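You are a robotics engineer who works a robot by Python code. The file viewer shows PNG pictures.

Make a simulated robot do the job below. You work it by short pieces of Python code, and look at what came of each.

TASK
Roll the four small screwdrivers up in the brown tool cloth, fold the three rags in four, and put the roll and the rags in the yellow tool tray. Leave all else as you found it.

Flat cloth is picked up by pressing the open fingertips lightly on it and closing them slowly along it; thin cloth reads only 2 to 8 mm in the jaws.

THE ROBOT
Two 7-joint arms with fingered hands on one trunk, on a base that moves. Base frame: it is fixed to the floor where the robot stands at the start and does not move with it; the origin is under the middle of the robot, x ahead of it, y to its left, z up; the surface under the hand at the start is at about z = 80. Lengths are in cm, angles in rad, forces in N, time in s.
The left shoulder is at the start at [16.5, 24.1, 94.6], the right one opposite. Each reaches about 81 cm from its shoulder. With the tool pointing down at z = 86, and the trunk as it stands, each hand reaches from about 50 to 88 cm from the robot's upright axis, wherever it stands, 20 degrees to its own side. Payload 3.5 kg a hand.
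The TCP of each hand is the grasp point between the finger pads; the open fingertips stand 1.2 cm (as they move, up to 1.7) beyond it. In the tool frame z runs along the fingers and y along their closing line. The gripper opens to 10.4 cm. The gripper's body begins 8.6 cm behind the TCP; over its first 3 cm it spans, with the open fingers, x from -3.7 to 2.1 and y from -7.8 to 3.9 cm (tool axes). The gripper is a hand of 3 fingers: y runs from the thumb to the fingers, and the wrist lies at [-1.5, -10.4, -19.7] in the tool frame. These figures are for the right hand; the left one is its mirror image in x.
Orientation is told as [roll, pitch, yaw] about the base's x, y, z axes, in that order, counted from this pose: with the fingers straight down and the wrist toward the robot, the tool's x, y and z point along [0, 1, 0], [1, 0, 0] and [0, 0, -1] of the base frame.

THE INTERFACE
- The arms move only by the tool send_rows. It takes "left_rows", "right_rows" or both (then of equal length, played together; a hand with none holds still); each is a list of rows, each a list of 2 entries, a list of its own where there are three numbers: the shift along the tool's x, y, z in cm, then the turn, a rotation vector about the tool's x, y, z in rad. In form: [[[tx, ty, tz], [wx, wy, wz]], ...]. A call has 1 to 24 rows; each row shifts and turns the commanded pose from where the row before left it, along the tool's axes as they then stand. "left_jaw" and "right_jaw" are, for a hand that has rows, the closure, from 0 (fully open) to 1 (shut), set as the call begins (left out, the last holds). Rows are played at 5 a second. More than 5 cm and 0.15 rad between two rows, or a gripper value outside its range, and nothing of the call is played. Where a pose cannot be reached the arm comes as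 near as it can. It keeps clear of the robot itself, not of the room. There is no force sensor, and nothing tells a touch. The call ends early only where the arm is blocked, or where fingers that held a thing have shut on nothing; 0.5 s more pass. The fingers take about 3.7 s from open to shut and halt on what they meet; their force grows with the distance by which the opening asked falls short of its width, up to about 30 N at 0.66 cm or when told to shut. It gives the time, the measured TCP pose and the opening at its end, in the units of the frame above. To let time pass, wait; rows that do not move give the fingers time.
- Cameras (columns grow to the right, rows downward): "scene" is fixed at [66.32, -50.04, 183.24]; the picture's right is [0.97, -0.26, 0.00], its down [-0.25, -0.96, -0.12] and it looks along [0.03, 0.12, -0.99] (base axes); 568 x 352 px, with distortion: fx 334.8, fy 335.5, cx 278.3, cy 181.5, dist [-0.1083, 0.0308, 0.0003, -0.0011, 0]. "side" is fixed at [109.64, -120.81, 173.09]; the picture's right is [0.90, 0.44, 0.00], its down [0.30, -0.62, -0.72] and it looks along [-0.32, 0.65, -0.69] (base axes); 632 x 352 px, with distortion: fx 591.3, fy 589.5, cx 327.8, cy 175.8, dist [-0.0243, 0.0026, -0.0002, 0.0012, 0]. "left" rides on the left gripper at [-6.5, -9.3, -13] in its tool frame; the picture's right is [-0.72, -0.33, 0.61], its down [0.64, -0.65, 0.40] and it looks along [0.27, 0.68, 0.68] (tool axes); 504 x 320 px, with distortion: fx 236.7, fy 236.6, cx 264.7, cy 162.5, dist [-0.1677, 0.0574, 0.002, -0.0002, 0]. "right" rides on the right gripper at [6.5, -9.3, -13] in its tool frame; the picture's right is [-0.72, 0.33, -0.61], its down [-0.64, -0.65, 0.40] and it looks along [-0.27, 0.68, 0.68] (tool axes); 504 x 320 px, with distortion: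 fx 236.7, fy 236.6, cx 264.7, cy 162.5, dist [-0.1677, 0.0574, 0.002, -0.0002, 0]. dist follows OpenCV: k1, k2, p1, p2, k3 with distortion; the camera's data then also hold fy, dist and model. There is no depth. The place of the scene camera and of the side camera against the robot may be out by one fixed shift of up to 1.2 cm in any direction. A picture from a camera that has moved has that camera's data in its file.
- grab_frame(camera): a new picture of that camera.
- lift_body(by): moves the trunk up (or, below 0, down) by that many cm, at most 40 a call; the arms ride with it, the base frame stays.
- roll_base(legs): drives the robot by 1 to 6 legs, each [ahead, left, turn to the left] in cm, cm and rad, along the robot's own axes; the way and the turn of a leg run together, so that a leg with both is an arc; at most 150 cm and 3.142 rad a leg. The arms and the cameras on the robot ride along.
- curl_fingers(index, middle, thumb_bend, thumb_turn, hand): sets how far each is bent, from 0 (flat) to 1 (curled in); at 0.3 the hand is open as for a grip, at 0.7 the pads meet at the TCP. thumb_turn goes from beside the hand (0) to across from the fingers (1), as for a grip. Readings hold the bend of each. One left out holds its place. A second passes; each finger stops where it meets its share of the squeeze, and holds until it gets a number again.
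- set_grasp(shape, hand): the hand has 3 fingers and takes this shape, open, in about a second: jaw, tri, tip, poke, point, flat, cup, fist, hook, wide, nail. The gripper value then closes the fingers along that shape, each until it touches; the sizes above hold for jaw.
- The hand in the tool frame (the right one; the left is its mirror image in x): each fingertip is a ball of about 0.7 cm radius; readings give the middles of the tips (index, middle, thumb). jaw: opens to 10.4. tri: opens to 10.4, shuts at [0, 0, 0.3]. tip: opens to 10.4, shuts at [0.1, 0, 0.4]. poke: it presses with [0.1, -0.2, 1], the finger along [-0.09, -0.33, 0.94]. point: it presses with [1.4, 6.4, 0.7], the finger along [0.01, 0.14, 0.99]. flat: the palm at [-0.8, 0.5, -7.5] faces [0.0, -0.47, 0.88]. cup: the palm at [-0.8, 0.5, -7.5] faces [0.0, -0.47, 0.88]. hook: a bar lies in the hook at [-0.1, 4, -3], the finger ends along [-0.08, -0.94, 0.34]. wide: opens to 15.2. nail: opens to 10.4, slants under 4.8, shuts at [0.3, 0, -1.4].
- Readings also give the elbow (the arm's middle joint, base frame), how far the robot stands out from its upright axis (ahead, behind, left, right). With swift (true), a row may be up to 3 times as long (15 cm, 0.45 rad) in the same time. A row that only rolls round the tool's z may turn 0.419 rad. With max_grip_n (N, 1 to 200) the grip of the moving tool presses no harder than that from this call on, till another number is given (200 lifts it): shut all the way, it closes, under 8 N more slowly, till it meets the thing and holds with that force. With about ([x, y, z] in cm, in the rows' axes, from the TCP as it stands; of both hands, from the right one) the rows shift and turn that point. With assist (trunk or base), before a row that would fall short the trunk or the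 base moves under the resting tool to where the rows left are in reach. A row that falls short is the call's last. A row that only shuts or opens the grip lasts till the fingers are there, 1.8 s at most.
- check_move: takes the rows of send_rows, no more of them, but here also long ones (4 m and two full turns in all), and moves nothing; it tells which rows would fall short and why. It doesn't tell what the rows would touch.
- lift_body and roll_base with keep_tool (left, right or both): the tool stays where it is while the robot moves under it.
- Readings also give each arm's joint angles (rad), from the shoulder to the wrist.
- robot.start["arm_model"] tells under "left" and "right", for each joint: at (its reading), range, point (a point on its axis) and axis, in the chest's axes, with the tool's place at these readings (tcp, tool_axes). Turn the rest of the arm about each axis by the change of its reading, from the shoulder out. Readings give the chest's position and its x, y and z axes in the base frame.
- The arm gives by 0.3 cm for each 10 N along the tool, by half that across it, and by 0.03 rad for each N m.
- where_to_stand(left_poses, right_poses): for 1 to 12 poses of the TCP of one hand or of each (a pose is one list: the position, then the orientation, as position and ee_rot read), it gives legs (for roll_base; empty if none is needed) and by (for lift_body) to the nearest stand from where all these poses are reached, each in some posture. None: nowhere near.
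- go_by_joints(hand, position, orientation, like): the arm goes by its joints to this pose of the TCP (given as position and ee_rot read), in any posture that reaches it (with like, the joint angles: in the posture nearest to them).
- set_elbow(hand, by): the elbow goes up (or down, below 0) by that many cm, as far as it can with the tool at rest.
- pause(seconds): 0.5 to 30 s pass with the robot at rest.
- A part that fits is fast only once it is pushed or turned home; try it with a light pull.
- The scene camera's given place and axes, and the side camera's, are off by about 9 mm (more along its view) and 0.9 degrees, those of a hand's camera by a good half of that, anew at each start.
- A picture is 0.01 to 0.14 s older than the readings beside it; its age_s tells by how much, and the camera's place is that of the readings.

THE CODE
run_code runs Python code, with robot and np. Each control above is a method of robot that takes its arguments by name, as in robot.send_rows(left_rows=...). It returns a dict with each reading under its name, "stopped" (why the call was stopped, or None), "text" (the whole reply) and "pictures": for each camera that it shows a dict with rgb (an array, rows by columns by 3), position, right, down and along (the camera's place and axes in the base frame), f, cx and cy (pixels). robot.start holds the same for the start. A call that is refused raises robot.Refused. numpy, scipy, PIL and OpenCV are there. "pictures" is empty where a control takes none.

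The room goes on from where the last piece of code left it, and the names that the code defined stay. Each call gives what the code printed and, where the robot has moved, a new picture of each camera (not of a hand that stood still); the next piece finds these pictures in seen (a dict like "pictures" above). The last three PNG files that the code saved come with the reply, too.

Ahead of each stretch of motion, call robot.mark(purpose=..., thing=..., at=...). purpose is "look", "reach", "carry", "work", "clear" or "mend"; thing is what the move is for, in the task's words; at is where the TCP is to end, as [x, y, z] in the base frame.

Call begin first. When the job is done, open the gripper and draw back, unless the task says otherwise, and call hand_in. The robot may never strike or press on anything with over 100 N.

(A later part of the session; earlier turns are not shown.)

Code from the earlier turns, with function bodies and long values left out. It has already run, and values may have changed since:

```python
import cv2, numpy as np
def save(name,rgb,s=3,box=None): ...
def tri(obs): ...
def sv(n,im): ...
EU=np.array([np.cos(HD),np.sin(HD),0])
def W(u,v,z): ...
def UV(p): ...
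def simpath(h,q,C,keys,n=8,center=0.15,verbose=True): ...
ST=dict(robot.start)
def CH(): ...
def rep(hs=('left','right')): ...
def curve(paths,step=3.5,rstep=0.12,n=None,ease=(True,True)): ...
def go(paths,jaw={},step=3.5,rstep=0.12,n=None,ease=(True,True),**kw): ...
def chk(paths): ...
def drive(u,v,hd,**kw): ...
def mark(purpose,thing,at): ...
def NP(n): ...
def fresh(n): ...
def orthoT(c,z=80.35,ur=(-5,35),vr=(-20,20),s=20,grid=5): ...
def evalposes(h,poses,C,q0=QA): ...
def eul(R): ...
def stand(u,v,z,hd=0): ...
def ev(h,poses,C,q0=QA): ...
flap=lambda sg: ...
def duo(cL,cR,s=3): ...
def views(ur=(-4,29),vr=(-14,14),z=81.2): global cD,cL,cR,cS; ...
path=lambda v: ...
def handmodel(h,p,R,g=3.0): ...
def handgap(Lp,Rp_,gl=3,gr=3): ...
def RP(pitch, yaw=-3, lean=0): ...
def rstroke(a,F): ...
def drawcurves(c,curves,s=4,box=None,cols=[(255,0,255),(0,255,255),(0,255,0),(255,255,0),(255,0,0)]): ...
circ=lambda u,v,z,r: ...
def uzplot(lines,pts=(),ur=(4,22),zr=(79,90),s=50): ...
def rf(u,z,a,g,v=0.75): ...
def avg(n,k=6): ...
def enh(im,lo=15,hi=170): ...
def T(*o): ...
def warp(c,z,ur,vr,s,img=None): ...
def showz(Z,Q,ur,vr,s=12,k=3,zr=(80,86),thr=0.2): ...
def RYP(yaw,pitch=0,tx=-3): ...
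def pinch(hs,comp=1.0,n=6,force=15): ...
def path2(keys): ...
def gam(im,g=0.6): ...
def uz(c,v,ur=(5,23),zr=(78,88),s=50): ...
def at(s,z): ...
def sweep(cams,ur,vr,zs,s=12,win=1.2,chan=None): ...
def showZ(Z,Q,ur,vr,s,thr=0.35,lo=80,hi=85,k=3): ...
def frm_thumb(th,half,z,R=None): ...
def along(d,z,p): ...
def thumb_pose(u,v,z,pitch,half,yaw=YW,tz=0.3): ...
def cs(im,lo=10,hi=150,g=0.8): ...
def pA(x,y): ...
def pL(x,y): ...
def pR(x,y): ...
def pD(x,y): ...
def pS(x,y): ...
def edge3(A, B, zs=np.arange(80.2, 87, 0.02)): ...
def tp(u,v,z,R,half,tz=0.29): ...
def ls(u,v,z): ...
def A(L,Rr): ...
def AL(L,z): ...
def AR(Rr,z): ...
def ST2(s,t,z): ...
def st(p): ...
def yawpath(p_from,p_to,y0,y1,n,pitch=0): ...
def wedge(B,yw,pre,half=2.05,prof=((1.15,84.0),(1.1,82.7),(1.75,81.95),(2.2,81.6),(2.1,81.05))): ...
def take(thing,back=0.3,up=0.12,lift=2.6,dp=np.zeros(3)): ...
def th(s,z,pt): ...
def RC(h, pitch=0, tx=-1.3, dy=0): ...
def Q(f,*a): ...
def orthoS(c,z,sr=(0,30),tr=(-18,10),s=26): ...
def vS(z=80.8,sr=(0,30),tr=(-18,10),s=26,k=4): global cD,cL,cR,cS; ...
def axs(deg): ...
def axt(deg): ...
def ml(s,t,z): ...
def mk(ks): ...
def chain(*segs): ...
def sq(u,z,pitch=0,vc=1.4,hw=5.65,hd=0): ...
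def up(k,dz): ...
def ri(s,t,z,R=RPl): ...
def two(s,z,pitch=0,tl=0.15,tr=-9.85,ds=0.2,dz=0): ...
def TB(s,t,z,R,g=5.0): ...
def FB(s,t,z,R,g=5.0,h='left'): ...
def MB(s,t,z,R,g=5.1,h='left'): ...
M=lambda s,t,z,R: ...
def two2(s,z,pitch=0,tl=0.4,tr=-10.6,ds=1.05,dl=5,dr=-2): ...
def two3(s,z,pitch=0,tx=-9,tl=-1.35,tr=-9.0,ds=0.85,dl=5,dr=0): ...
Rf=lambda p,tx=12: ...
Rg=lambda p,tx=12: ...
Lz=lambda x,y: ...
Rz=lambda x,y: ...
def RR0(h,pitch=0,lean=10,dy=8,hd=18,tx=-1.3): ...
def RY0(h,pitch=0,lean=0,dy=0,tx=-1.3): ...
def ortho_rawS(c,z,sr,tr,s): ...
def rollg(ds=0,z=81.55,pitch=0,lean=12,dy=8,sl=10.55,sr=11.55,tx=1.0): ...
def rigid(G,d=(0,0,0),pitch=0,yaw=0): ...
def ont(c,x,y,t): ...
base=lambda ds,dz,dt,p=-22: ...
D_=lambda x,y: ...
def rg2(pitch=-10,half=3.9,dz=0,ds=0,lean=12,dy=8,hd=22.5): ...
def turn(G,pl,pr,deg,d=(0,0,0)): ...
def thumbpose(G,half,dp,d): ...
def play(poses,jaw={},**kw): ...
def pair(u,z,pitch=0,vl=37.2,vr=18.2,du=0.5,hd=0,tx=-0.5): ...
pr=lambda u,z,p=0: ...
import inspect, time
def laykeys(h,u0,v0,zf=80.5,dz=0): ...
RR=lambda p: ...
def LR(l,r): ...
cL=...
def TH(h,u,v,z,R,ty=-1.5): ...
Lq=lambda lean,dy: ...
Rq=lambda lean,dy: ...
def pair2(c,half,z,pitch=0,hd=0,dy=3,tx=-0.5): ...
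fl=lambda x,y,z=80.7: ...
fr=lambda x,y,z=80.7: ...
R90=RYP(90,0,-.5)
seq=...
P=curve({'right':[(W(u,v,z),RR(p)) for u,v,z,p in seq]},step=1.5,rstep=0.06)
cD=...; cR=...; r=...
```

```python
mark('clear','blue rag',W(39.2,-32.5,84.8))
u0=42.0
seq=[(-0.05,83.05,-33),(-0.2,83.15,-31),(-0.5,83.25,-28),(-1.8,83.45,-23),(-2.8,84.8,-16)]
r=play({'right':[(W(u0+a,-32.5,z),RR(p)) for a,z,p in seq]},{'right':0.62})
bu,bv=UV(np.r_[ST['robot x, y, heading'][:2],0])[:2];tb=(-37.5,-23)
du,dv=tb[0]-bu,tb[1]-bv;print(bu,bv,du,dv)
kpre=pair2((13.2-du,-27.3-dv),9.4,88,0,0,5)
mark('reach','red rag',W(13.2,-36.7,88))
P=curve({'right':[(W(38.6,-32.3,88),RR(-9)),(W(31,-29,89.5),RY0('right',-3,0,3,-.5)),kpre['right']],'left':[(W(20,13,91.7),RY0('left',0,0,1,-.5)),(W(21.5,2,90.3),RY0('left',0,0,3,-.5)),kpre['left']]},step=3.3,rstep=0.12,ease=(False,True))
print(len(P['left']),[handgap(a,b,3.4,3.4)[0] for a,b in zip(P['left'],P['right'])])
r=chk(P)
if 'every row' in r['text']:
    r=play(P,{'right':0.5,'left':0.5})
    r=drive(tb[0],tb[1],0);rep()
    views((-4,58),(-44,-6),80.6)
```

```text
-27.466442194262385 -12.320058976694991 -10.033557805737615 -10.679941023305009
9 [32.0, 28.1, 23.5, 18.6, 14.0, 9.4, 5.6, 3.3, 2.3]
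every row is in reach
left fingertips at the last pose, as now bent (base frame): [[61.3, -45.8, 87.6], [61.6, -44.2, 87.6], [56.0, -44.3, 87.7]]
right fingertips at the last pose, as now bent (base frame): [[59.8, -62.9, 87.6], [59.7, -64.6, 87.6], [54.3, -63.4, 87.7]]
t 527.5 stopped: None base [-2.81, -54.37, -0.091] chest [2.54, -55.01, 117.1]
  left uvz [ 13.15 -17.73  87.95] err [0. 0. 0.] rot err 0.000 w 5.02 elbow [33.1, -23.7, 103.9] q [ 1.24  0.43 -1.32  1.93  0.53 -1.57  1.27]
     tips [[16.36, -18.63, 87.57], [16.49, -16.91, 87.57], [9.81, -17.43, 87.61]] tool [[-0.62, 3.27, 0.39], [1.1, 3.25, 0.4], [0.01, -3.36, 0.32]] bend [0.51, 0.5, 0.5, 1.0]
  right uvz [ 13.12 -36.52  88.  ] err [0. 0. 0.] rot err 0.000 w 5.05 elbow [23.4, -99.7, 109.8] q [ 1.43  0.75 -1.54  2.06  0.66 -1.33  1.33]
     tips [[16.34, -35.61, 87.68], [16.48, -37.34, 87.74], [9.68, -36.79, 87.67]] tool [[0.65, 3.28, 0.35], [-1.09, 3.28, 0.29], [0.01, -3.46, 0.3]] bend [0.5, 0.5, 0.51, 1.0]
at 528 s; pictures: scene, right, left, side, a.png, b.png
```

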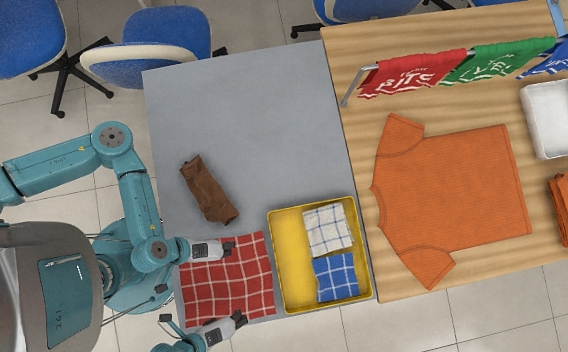

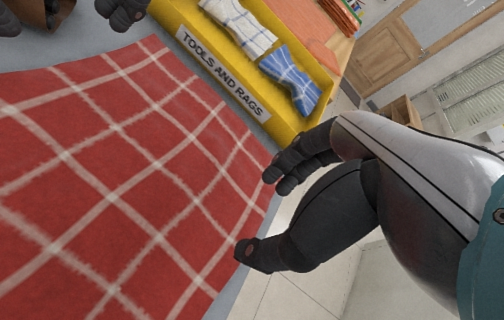

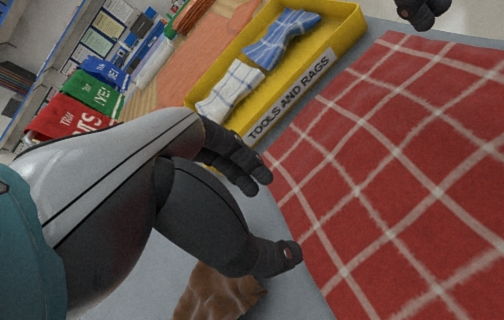

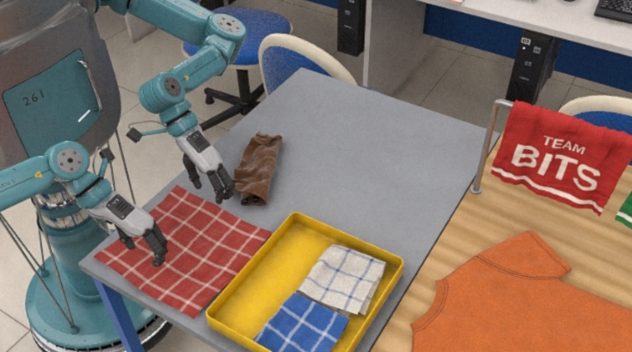

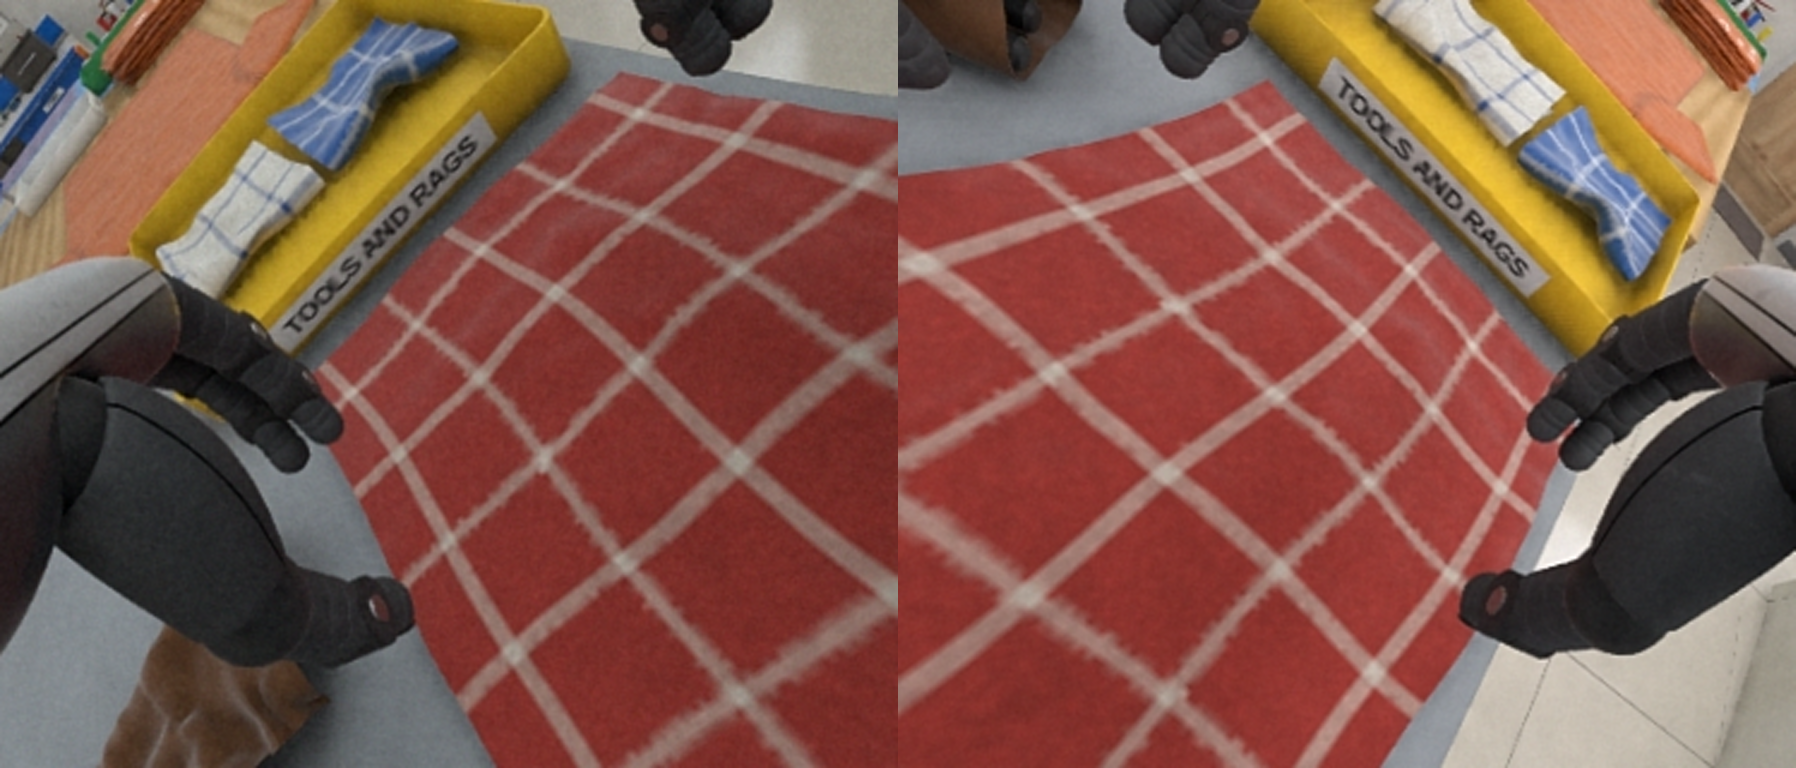

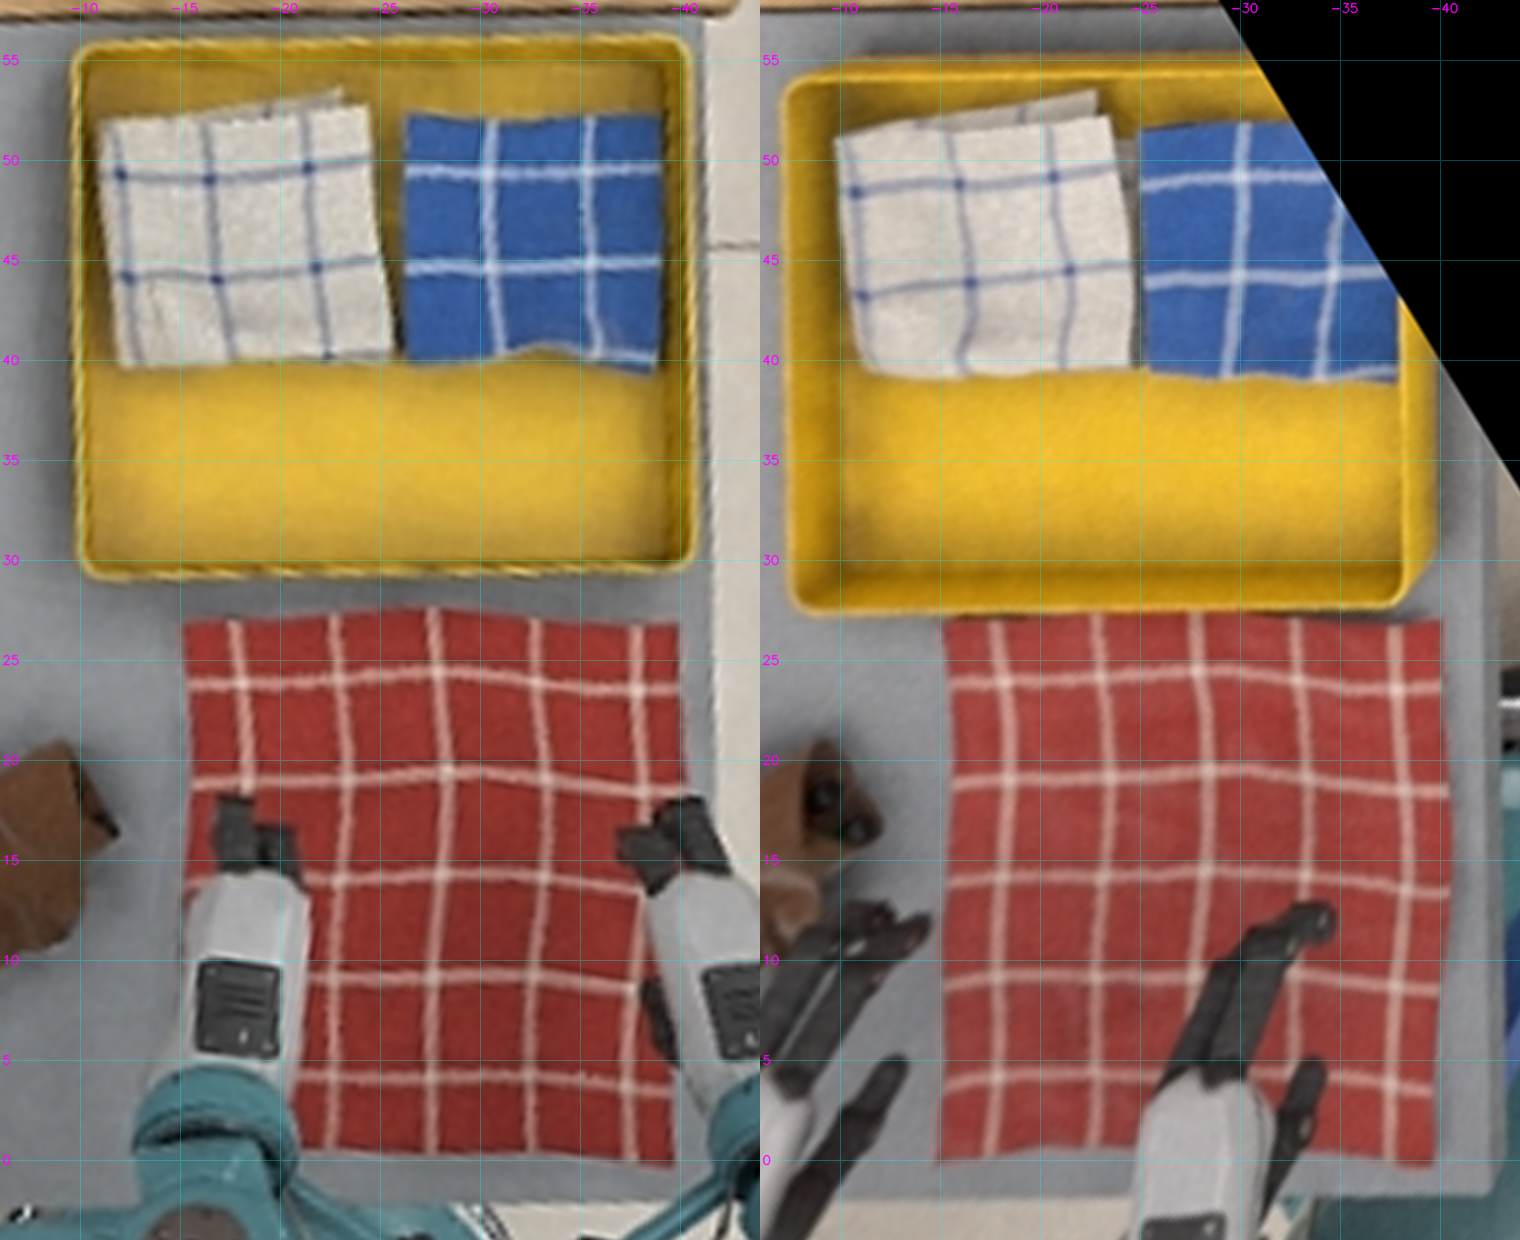

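```python
z=80.45
print('L 31',fl(447,546,z),'30',fl(405,583,z),'21',fl(514,653,z),'41',fl(398,455,z),'33',fl(641,366,z),'C',fl(620,72,z))
print('R 35',fr(1455,577,z),'25',fr(1375,672,z),'26',fr(1418,712,z),'45',fr(1499,489,z),'33',fr(1275,396,z),'D',fr(1268,81,z))
X,e=tri([(cL,130+(641-.7)/2.4,(366-.7)/2.4),(cR,(1275-898.7)/2.4,(396-.7)/2.4)]);print(UV(X),e)
seqC=[(0.1,93.3,-9),(-1.0,91.7,-15),(-3.8,89.4,-19),(-7.0,86.8,-23),(-9.7,84.2,-27),(-11.5,82.2,-30)]
for h in ('left','right'):
    ks=[pair2((13.4,-27.8),9.4,81,0,0,5),pair2((23.5,-27.8),9.4,94,-4,0,5)]+[pair2((23.5+a,-27.8),9.4,z,p,0,6) for a,z,p in seqC]
    q,res=simpath(h,np.array(ST[h+'_joint angles']),CH(),[(str(i),)+k[h] for i,k in enumerate(ks)],verbose=True)
```

```text
L 31 [ 13.7  -17.97  80.45] 30 [ 13.65 -15.62  80.45] 21 [  8.88 -17.85  80.45] 41 [ 18.67 -18.42  80.45] 33 [ 13.9  -28.15  80.45] C [ 26.44 -39.86  80.45]
R 35 [ 13.48 -38.49  80.45] 25 [  8.5  -37.69  80.45] 26 [  8.27 -39.94  80.45] 45 [ 18.38 -38.15  80.45] 33 [ 14.12 -28.16  80.45] D [ 27.04 -15.    80.45]
[ 13.99 -28.16  80.49] [0.1, 0.1]
   left 0 err 0.00 mg 0.48 [ 1.23  0.41 -1.53  1.8   0.45 -1.38  1.39] elbow [ -4.4   10.91 103.2 ]
   left 1 err 0.00 mg 0.63 [ 1.55  0.35 -1.45  1.56  0.73 -1.33  1.18] elbow [ -0.88   9.   111.77]
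   left 2 err 0.00 mg 0.69 [ 1.52  0.37 -1.48  1.63  0.61 -1.29  1.24] elbow [ -1.23   9.74 110.98]
   left 3 err 0.00 mg 0.68 [ 1.41  0.4  -1.46  1.73  0.39 -1.33  1.3 ] elbow [ -2.25  10.49 107.94]
   left 4 err 0.00 mg 0.61 [ 1.24  0.42 -1.41  1.85  0.17 -1.4   1.32] elbow [ -4.2   11.11 103.71]
   left 5 err 0.00 mg 0.57 [ 0.98  0.41 -1.3   1.95 -0.1  -1.43  1.24] elbow [-8.2  11.02 97.77]
   left 6 err 0.00 mg 0.53 [ 0.64  0.35 -1.1   1.98 -0.4  -1.34  1.08] elbow [-15.13   9.47  91.48]
   left 7 err 0.00 mg 0.53 [ 0.41  0.29 -0.98  1.98 -0.6  -1.2   0.99] elbow [-20.82   7.83  88.53]
   right 0 err 0.00 mg 0.46 [ 1.17  0.73 -1.44  1.95  0.47 -1.24  1.26] elbow [ -9.15 -64.62 104.17]
   right 1 err 0.00 mg 0.58 [ 1.46  0.63 -1.34  1.71  0.76 -1.26  1.02] elbow [ -4.73 -62.18 110.61]
   right 2 err 0.00 mg 0.74 [ 1.43  0.66 -1.36  1.77  0.64 -1.21  1.07] elbow [ -5.44 -62.96 109.82]
   right 3 err 0.00 mg 0.64 [ 1.3   0.7  -1.32  1.88  0.43 -1.21  1.15] elbow [ -7.   -63.82 107.12]
   right 4 err 0.00 mg 0.51 [ 1.13  0.73 -1.27  2.    0.21 -1.23  1.2 ] elbow [ -9.44 -64.63 103.73]
   right 5 err 0.00 mg 0.42 [ 0.89  0.74 -1.18  2.1  -0.02 -1.24  1.21] elbow [-13.   -64.96  99.7 ]
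   right 6 err 0.00 mg 0.38 [ 0.63  0.71 -1.05  2.14 -0.27 -1.19  1.17] elbow [-17.69 -64.4   95.59]
   right 7 err 0.00 mg 0.38 [ 0.4   0.65 -0.92  2.13 -0.45 -1.09  1.12] elbow [-22.27 -63.11  92.61]
at 528 s; pictures: none, as the robot has not moved
```

```python
kq=pair2((13.33,-27.85),9.4,81.03,0,-0.6,5);kq['left']=(kq['left'][0]-np.array([0,0,0.03]),kq['left'][1])
mark('reach','red rag',kq['right'][0])
r=go(mk([up(kq,3.0),up(kq,1.0),kq]),step=1.6,n=7,ease=(True,True));rep()
mark('work','fold the red rag in half',kq['right'][0]+2.6*EU)
pinch(('left','right'),2.6,12,12);rep()
views((-4,32),(-44,-6),80.6)
```

```text
t 529.2 stopped: None base [-2.84, -54.39, -0.091] chest [2.4, -55.05, 117.12]
  left uvz [ 13.38 -18.53  81.21] err [-0.05 -0.08  0.21] rot err 0.004 w 5.05 elbow [31.5, -24.5, 100.8] q [ 1.12  0.4  -1.39  1.8   0.4  -1.42  1.27]
     tips [[16.58, -19.46, 80.84], [16.73, -17.75, 80.84], [10.04, -18.2, 80.87]] tool [[-0.62, 3.27, 0.39], [1.1, 3.25, 0.4], [0.01, -3.36, 0.32]] bend [0.51, 0.5, 0.5, 1.0]
  right uvz [ 13.26 -37.26  81.32] err [ 0.03 -0.01  0.29] rot err 0.009 w 5.1 elbow [22.3, -99.3, 106.4] q [ 1.29  0.74 -1.58  1.96  0.5  -1.21  1.35]
     tips [[16.48, -36.34, 81.01], [16.63, -38.07, 81.08], [9.82, -37.54, 80.97]] tool [[0.65, 3.28, 0.35], [-1.09, 3.28, 0.29], [0.01, -3.46, 0.3]] bend [0.5, 0.5, 0.51, 1.0]
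t 532.0 stopped: None base [-2.84, -54.39, -0.091] chest [2.39, -55.05, 117.04]
  left uvz [ 15.93 -18.8   81.3 ] err [-0.09 -0.09  0.3 ] rot err 0.002 w 0.0 elbow [32.3, -25.5, 101.5] q [ 1.16  0.37 -1.39  1.7   0.43 -1.36  1.24]
     tips [[16.21, -19.41, 80.83], [16.21, -17.78, 80.95], [14.79, -18.67, 80.89]] tool [[-0.58, 0.33, 0.47], [1.05, 0.18, 0.35], [0.02, -1.15, 0.4]] bend [0.7, 0.71, 0.7, 1.0]
  right uvz [ 15.79 -37.06  81.38] err [-0.03 -0.01  0.35] rot err 0.002 w 0.0 elbow [23.5, -98.3, 106.7] q [ 1.32  0.69 -1.58  1.86  0.55 -1.16  1.31]
     tips [[15.48, -36.03, 81.13], [16.03, -38.2, 81.0], [14.45, -37.25, 81.11]] tool [[1.05, -0.24, 0.25], [-1.15, 0.15, 0.38], [-0.09, -1.36, 0.26]] bend [0.71, 0.71, 0.67, 1.0]
at 532 s; pictures: scene, right, left, side, a.png, b.png
```

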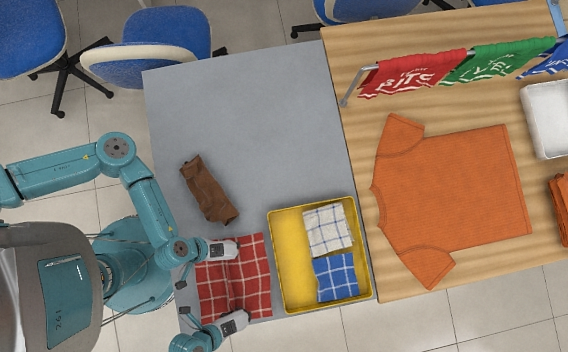

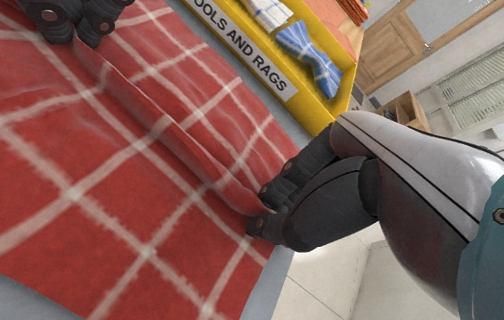

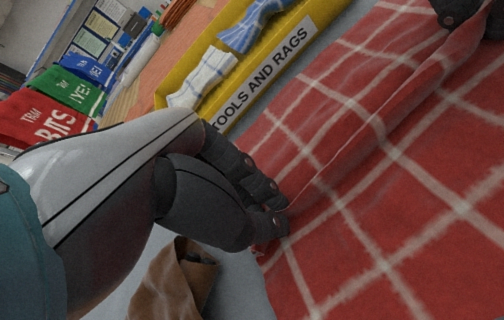

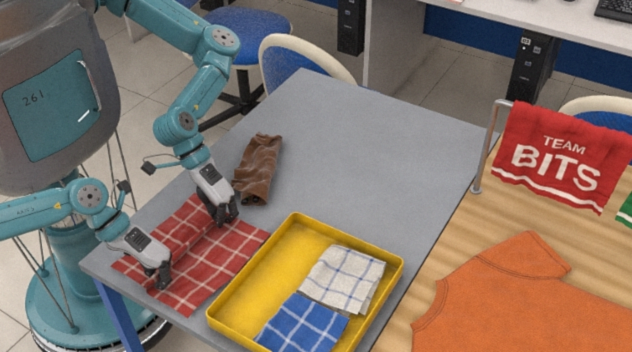

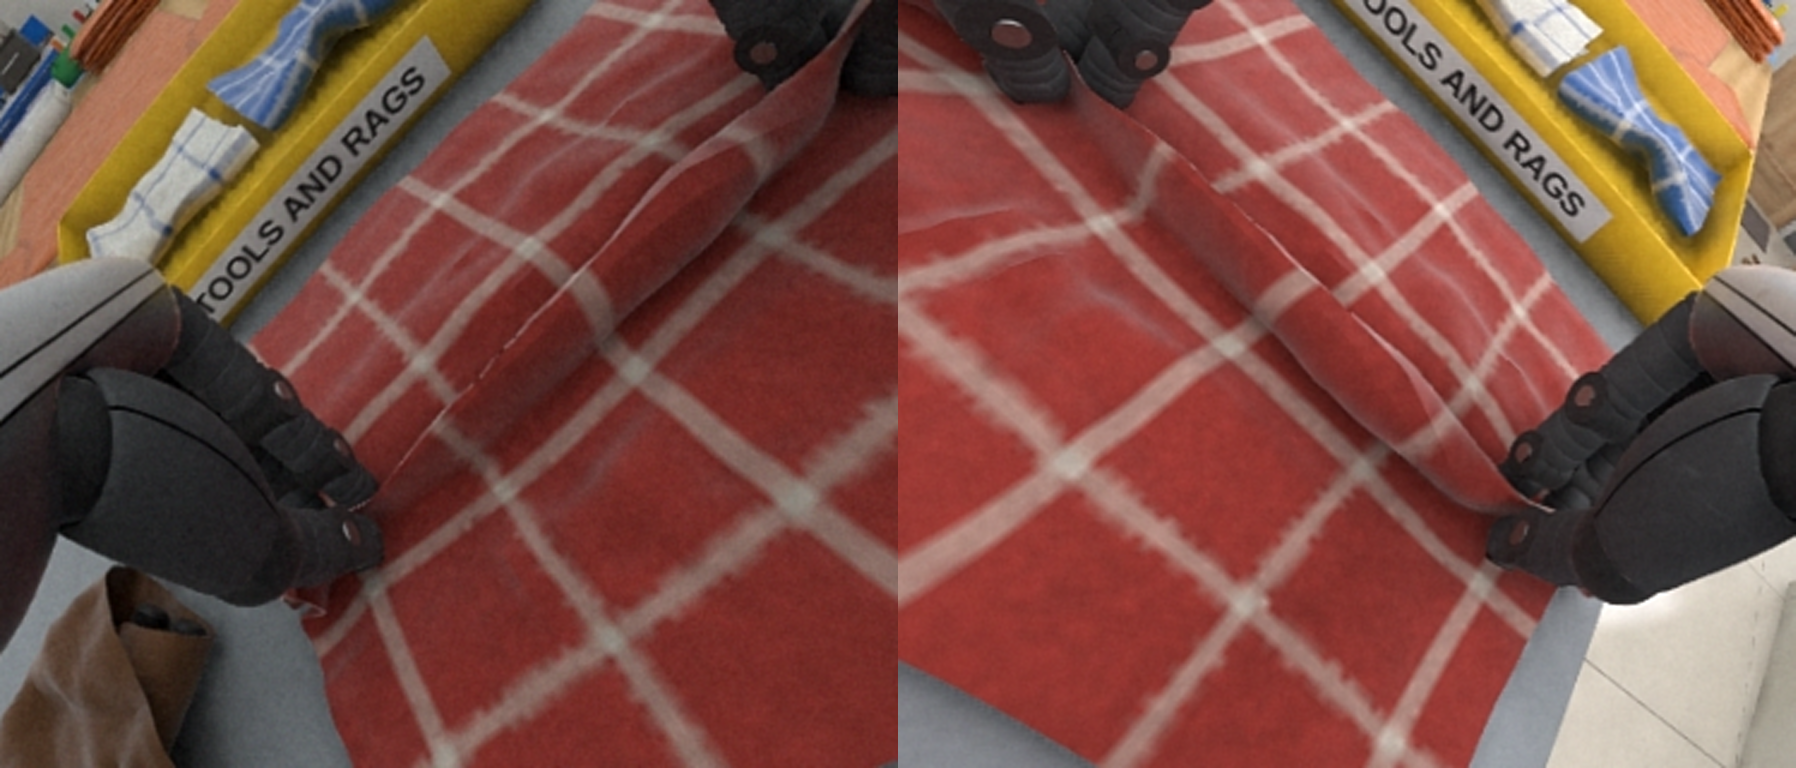

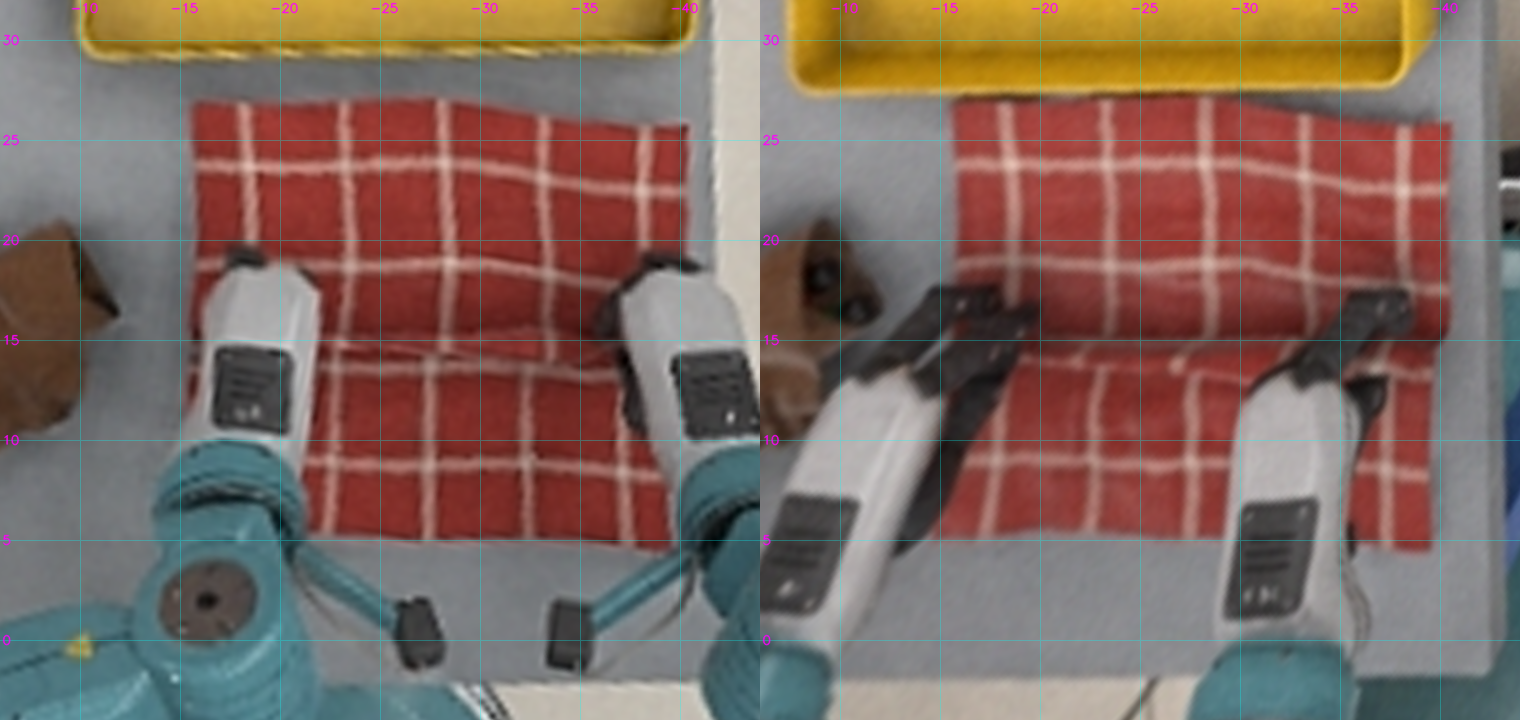

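```python
vc=-27.85;hf=9.33
kt=pair2((23.0,vc),hf,94.2,-5,0,5)
mark('work','fold the red rag in half',kt['right'][0])
P=curve(mk([pair2((15.9,vc),9.2,85,0,-0.6,5),pair2((17.3,vc),9.3,91.5,0,-0.3,5),pair2((20,vc),hf,94.2,-2,0,5),kt]),step=1.8)
r=chk(P)
if 'every row' in r['text']:
    r=play(P);rep()
    time.sleep(1.5)
    views((-4,32),(-44,-6),80.6);save('c.png',cD['rgb'],6,(120,150,300,320))
```

```text
every row is in reach
left fingertips at the last pose, as now bent (base frame): [[57.6, -56.8, 93.9], [57.8, -54.9, 93.9], [56.5, -55.9, 93.8]]
right fingertips at the last pose, as now bent (base frame): [[55.7, -74.1, 93.9], [55.9, -75.7, 93.8], [54.5, -74.7, 93.8]]
t 535.2 stopped: None base [-2.84, -54.39, -0.091] chest [2.47, -55.06, 117.11]
  left uvz [ 22.9  -18.64  94.26] err [-0.11 -0.11  0.06] rot err 0.005 w 0.0 elbow [35.3, -27.2, 107.9] q [ 1.39  0.32 -1.24  1.6   0.59 -1.44  1.07]
     tips [[23.03, -19.55, 93.82], [23.12, -17.34, 93.81], [21.79, -18.57, 93.89]] tool [[-0.9, 0.16, 0.45], [1.31, 0.06, 0.47], [-0.03, -1.15, 0.27]] bend [0.71, 0.71, 0.69, 1.0]
  right uvz [ 22.97 -37.21  94.27] err [-0.04 -0.03  0.07] rot err 0.003 w 0.0 elbow [25.9, -97.6, 112.6] q [ 1.55  0.66 -1.46  1.75  0.78 -1.22  1.1 ]
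     tips [[22.81, -36.76, 93.95], [23.1, -38.29, 93.94], [21.7, -37.39, 93.81]] tool [[0.47, -0.15, 0.3], [-1.08, 0.01, 0.34], [-0.06, -1.32, 0.34]] bend [0.71, 0.71, 0.67, 1.0]
at 536 s; pictures: scene, right, left, side, a.png, b.png, c.png
```

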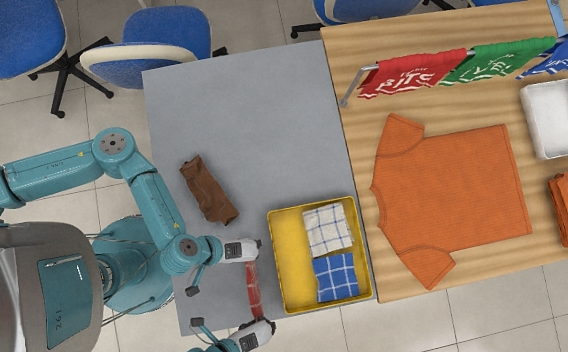

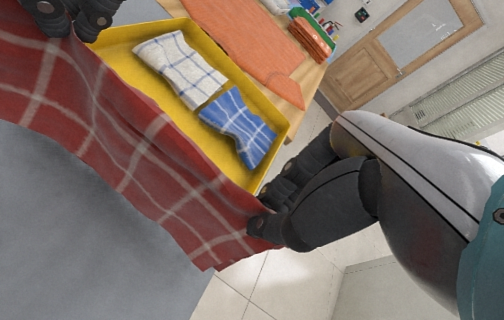

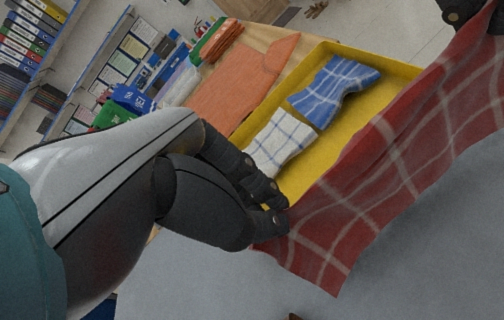

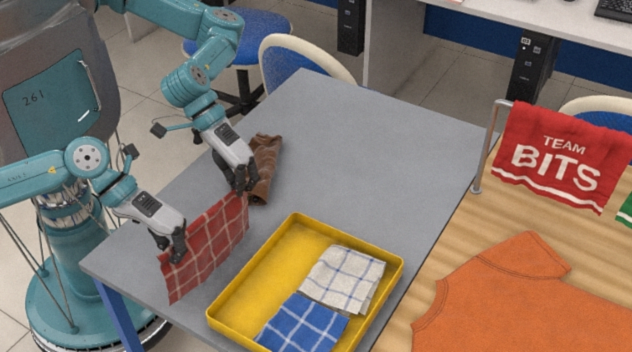

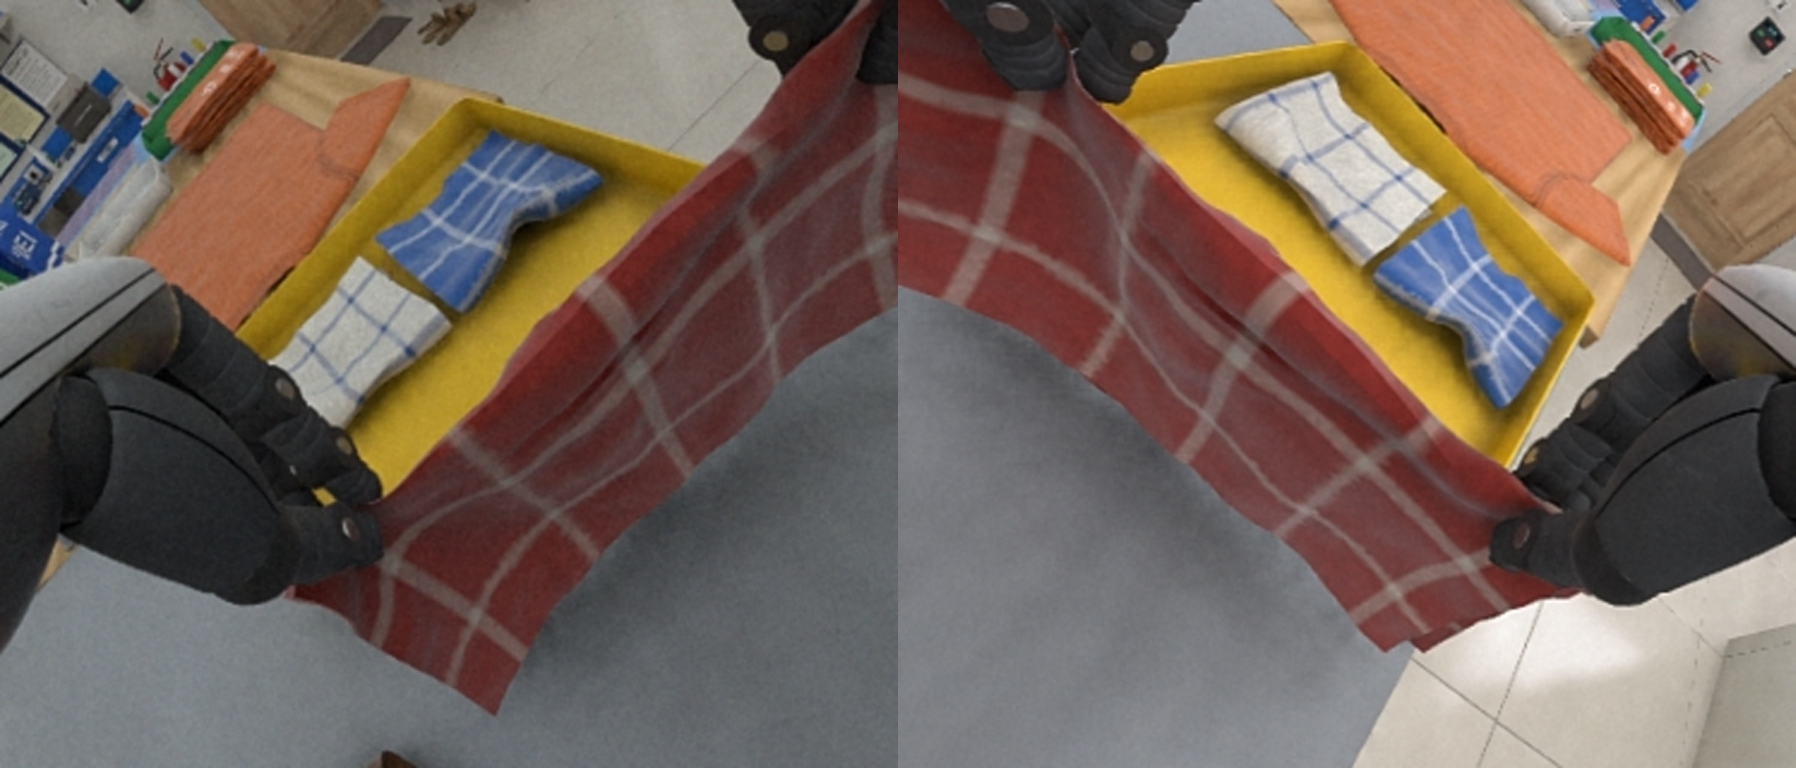

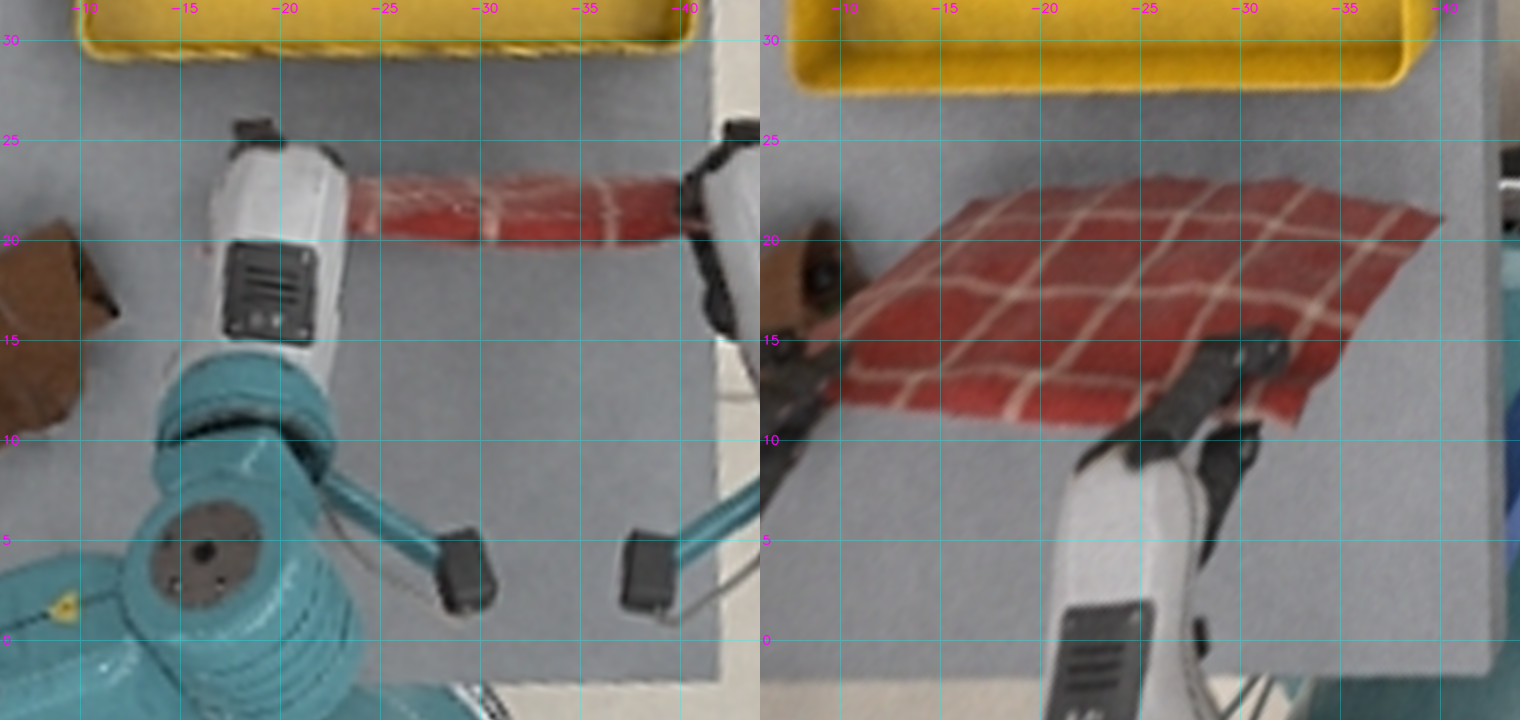

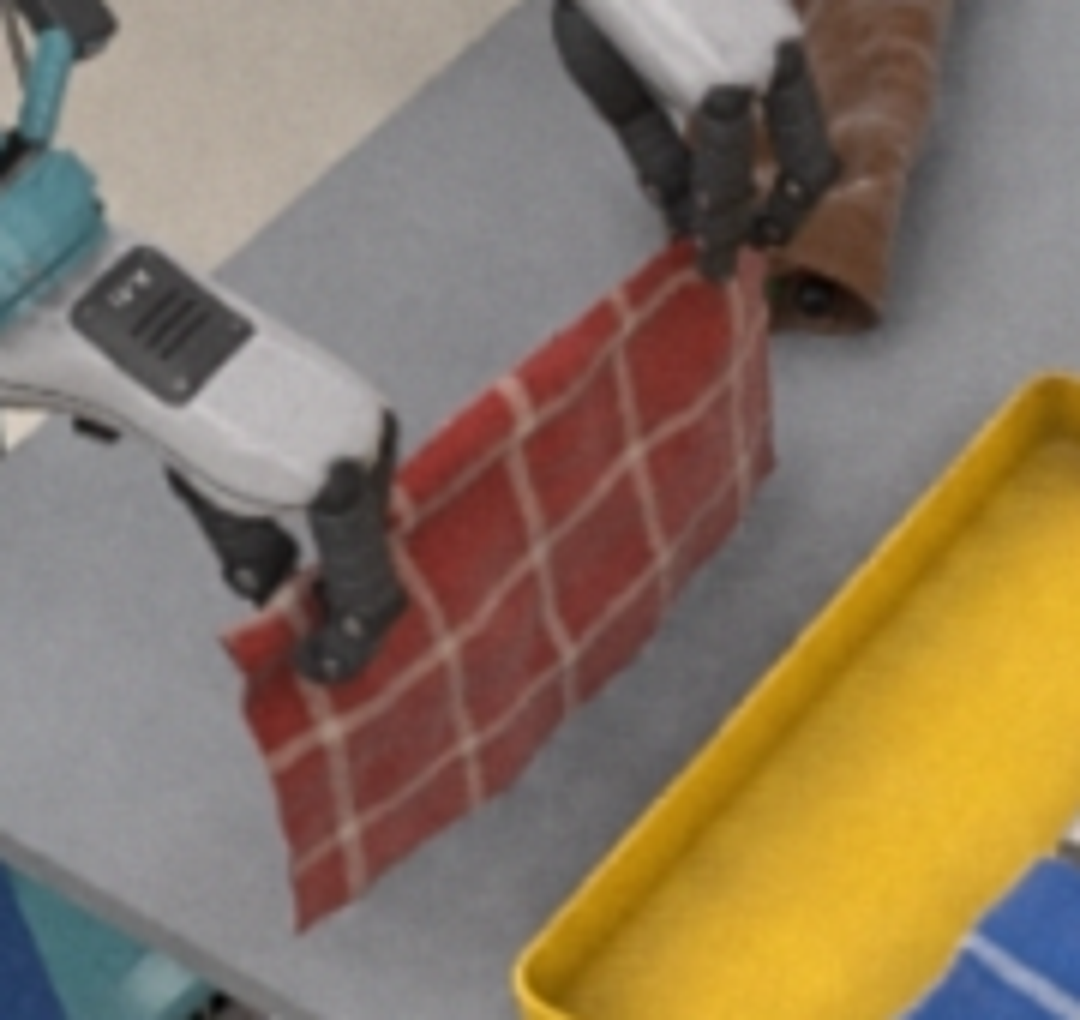

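```python
u0=23.0
seqC=[(0.5,94.0,-16),(-0.4,92.2,-23),(-3.4,89.7,-25),(-6.8,87.0,-27),(-9.7,84.3,-29),(-11.6,82.2,-30)]
ks=[pair2((u0+a,vc),hf,z,p,0,6) for a,z,p in seqC]
mark('work','fold the red rag in half',ks[-1]['right'][0])
P=curve(mk(ks),step=1.5,rstep=0.08)
print(len(P['left']),min(handgap(a,b,1,1)[0] for a,b in zip(P['left'],P['right'])))
r=chk(P)
if 'every row' in r['text']:
    r=play(P);rep()
    views((-4,32),(-44,-6),80.8);save('c.png',cD['rgb'],6,(100,160,280,330))
```

```text
16 2.2
every row is in reach
left fingertips at the last pose, as now bent (base frame): [[46.2, -55.8, 82.0], [46.5, -53.9, 82.0], [45.2, -54.8, 81.4]]
right fingertips at the last pose, as now bent (base frame): [[44.3, -73.1, 81.9], [44.5, -74.7, 82.0], [43.3, -73.7, 81.3]]
t 539.8 stopped: None base [-2.84, -54.39, -0.091] chest [2.48, -55.06, 117.12]
  left uvz [ 11.38 -18.62  82.23] err [-0.02 -0.1   0.03] rot err 0.003 w 0.0 elbow [28.5, -23.0, 97.5] q [ 0.99  0.44 -1.63  1.99 -0.37 -1.5   1.54]
     tips [[11.67, -19.54, 81.87], [11.8, -17.33, 81.92], [10.53, -18.53, 81.42]] tool [[-0.9, 0.16, 0.45], [1.31, 0.06, 0.47], [-0.03, -1.15, 0.27]] bend [0.71, 0.71, 0.69, 1.0]
  right uvz [ 11.4  -37.24  82.26] err [-0.   -0.06  0.06] rot err 0.005 w 0.0 elbow [18.1, -100.3, 102.0] q [ 1.05  0.8  -1.7   2.15 -0.38 -1.33  1.65]
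     tips [[11.38, -36.79, 81.9], [11.68, -38.31, 82.03], [10.44, -37.44, 81.31]] tool [[0.47, -0.15, 0.3], [-1.08, 0.01, 0.34], [-0.06, -1.32, 0.34]] bend [0.71, 0.71, 0.67, 1.0]
at 540 s; pictures: scene, right, left, side, a.png, b.png, c.png
```

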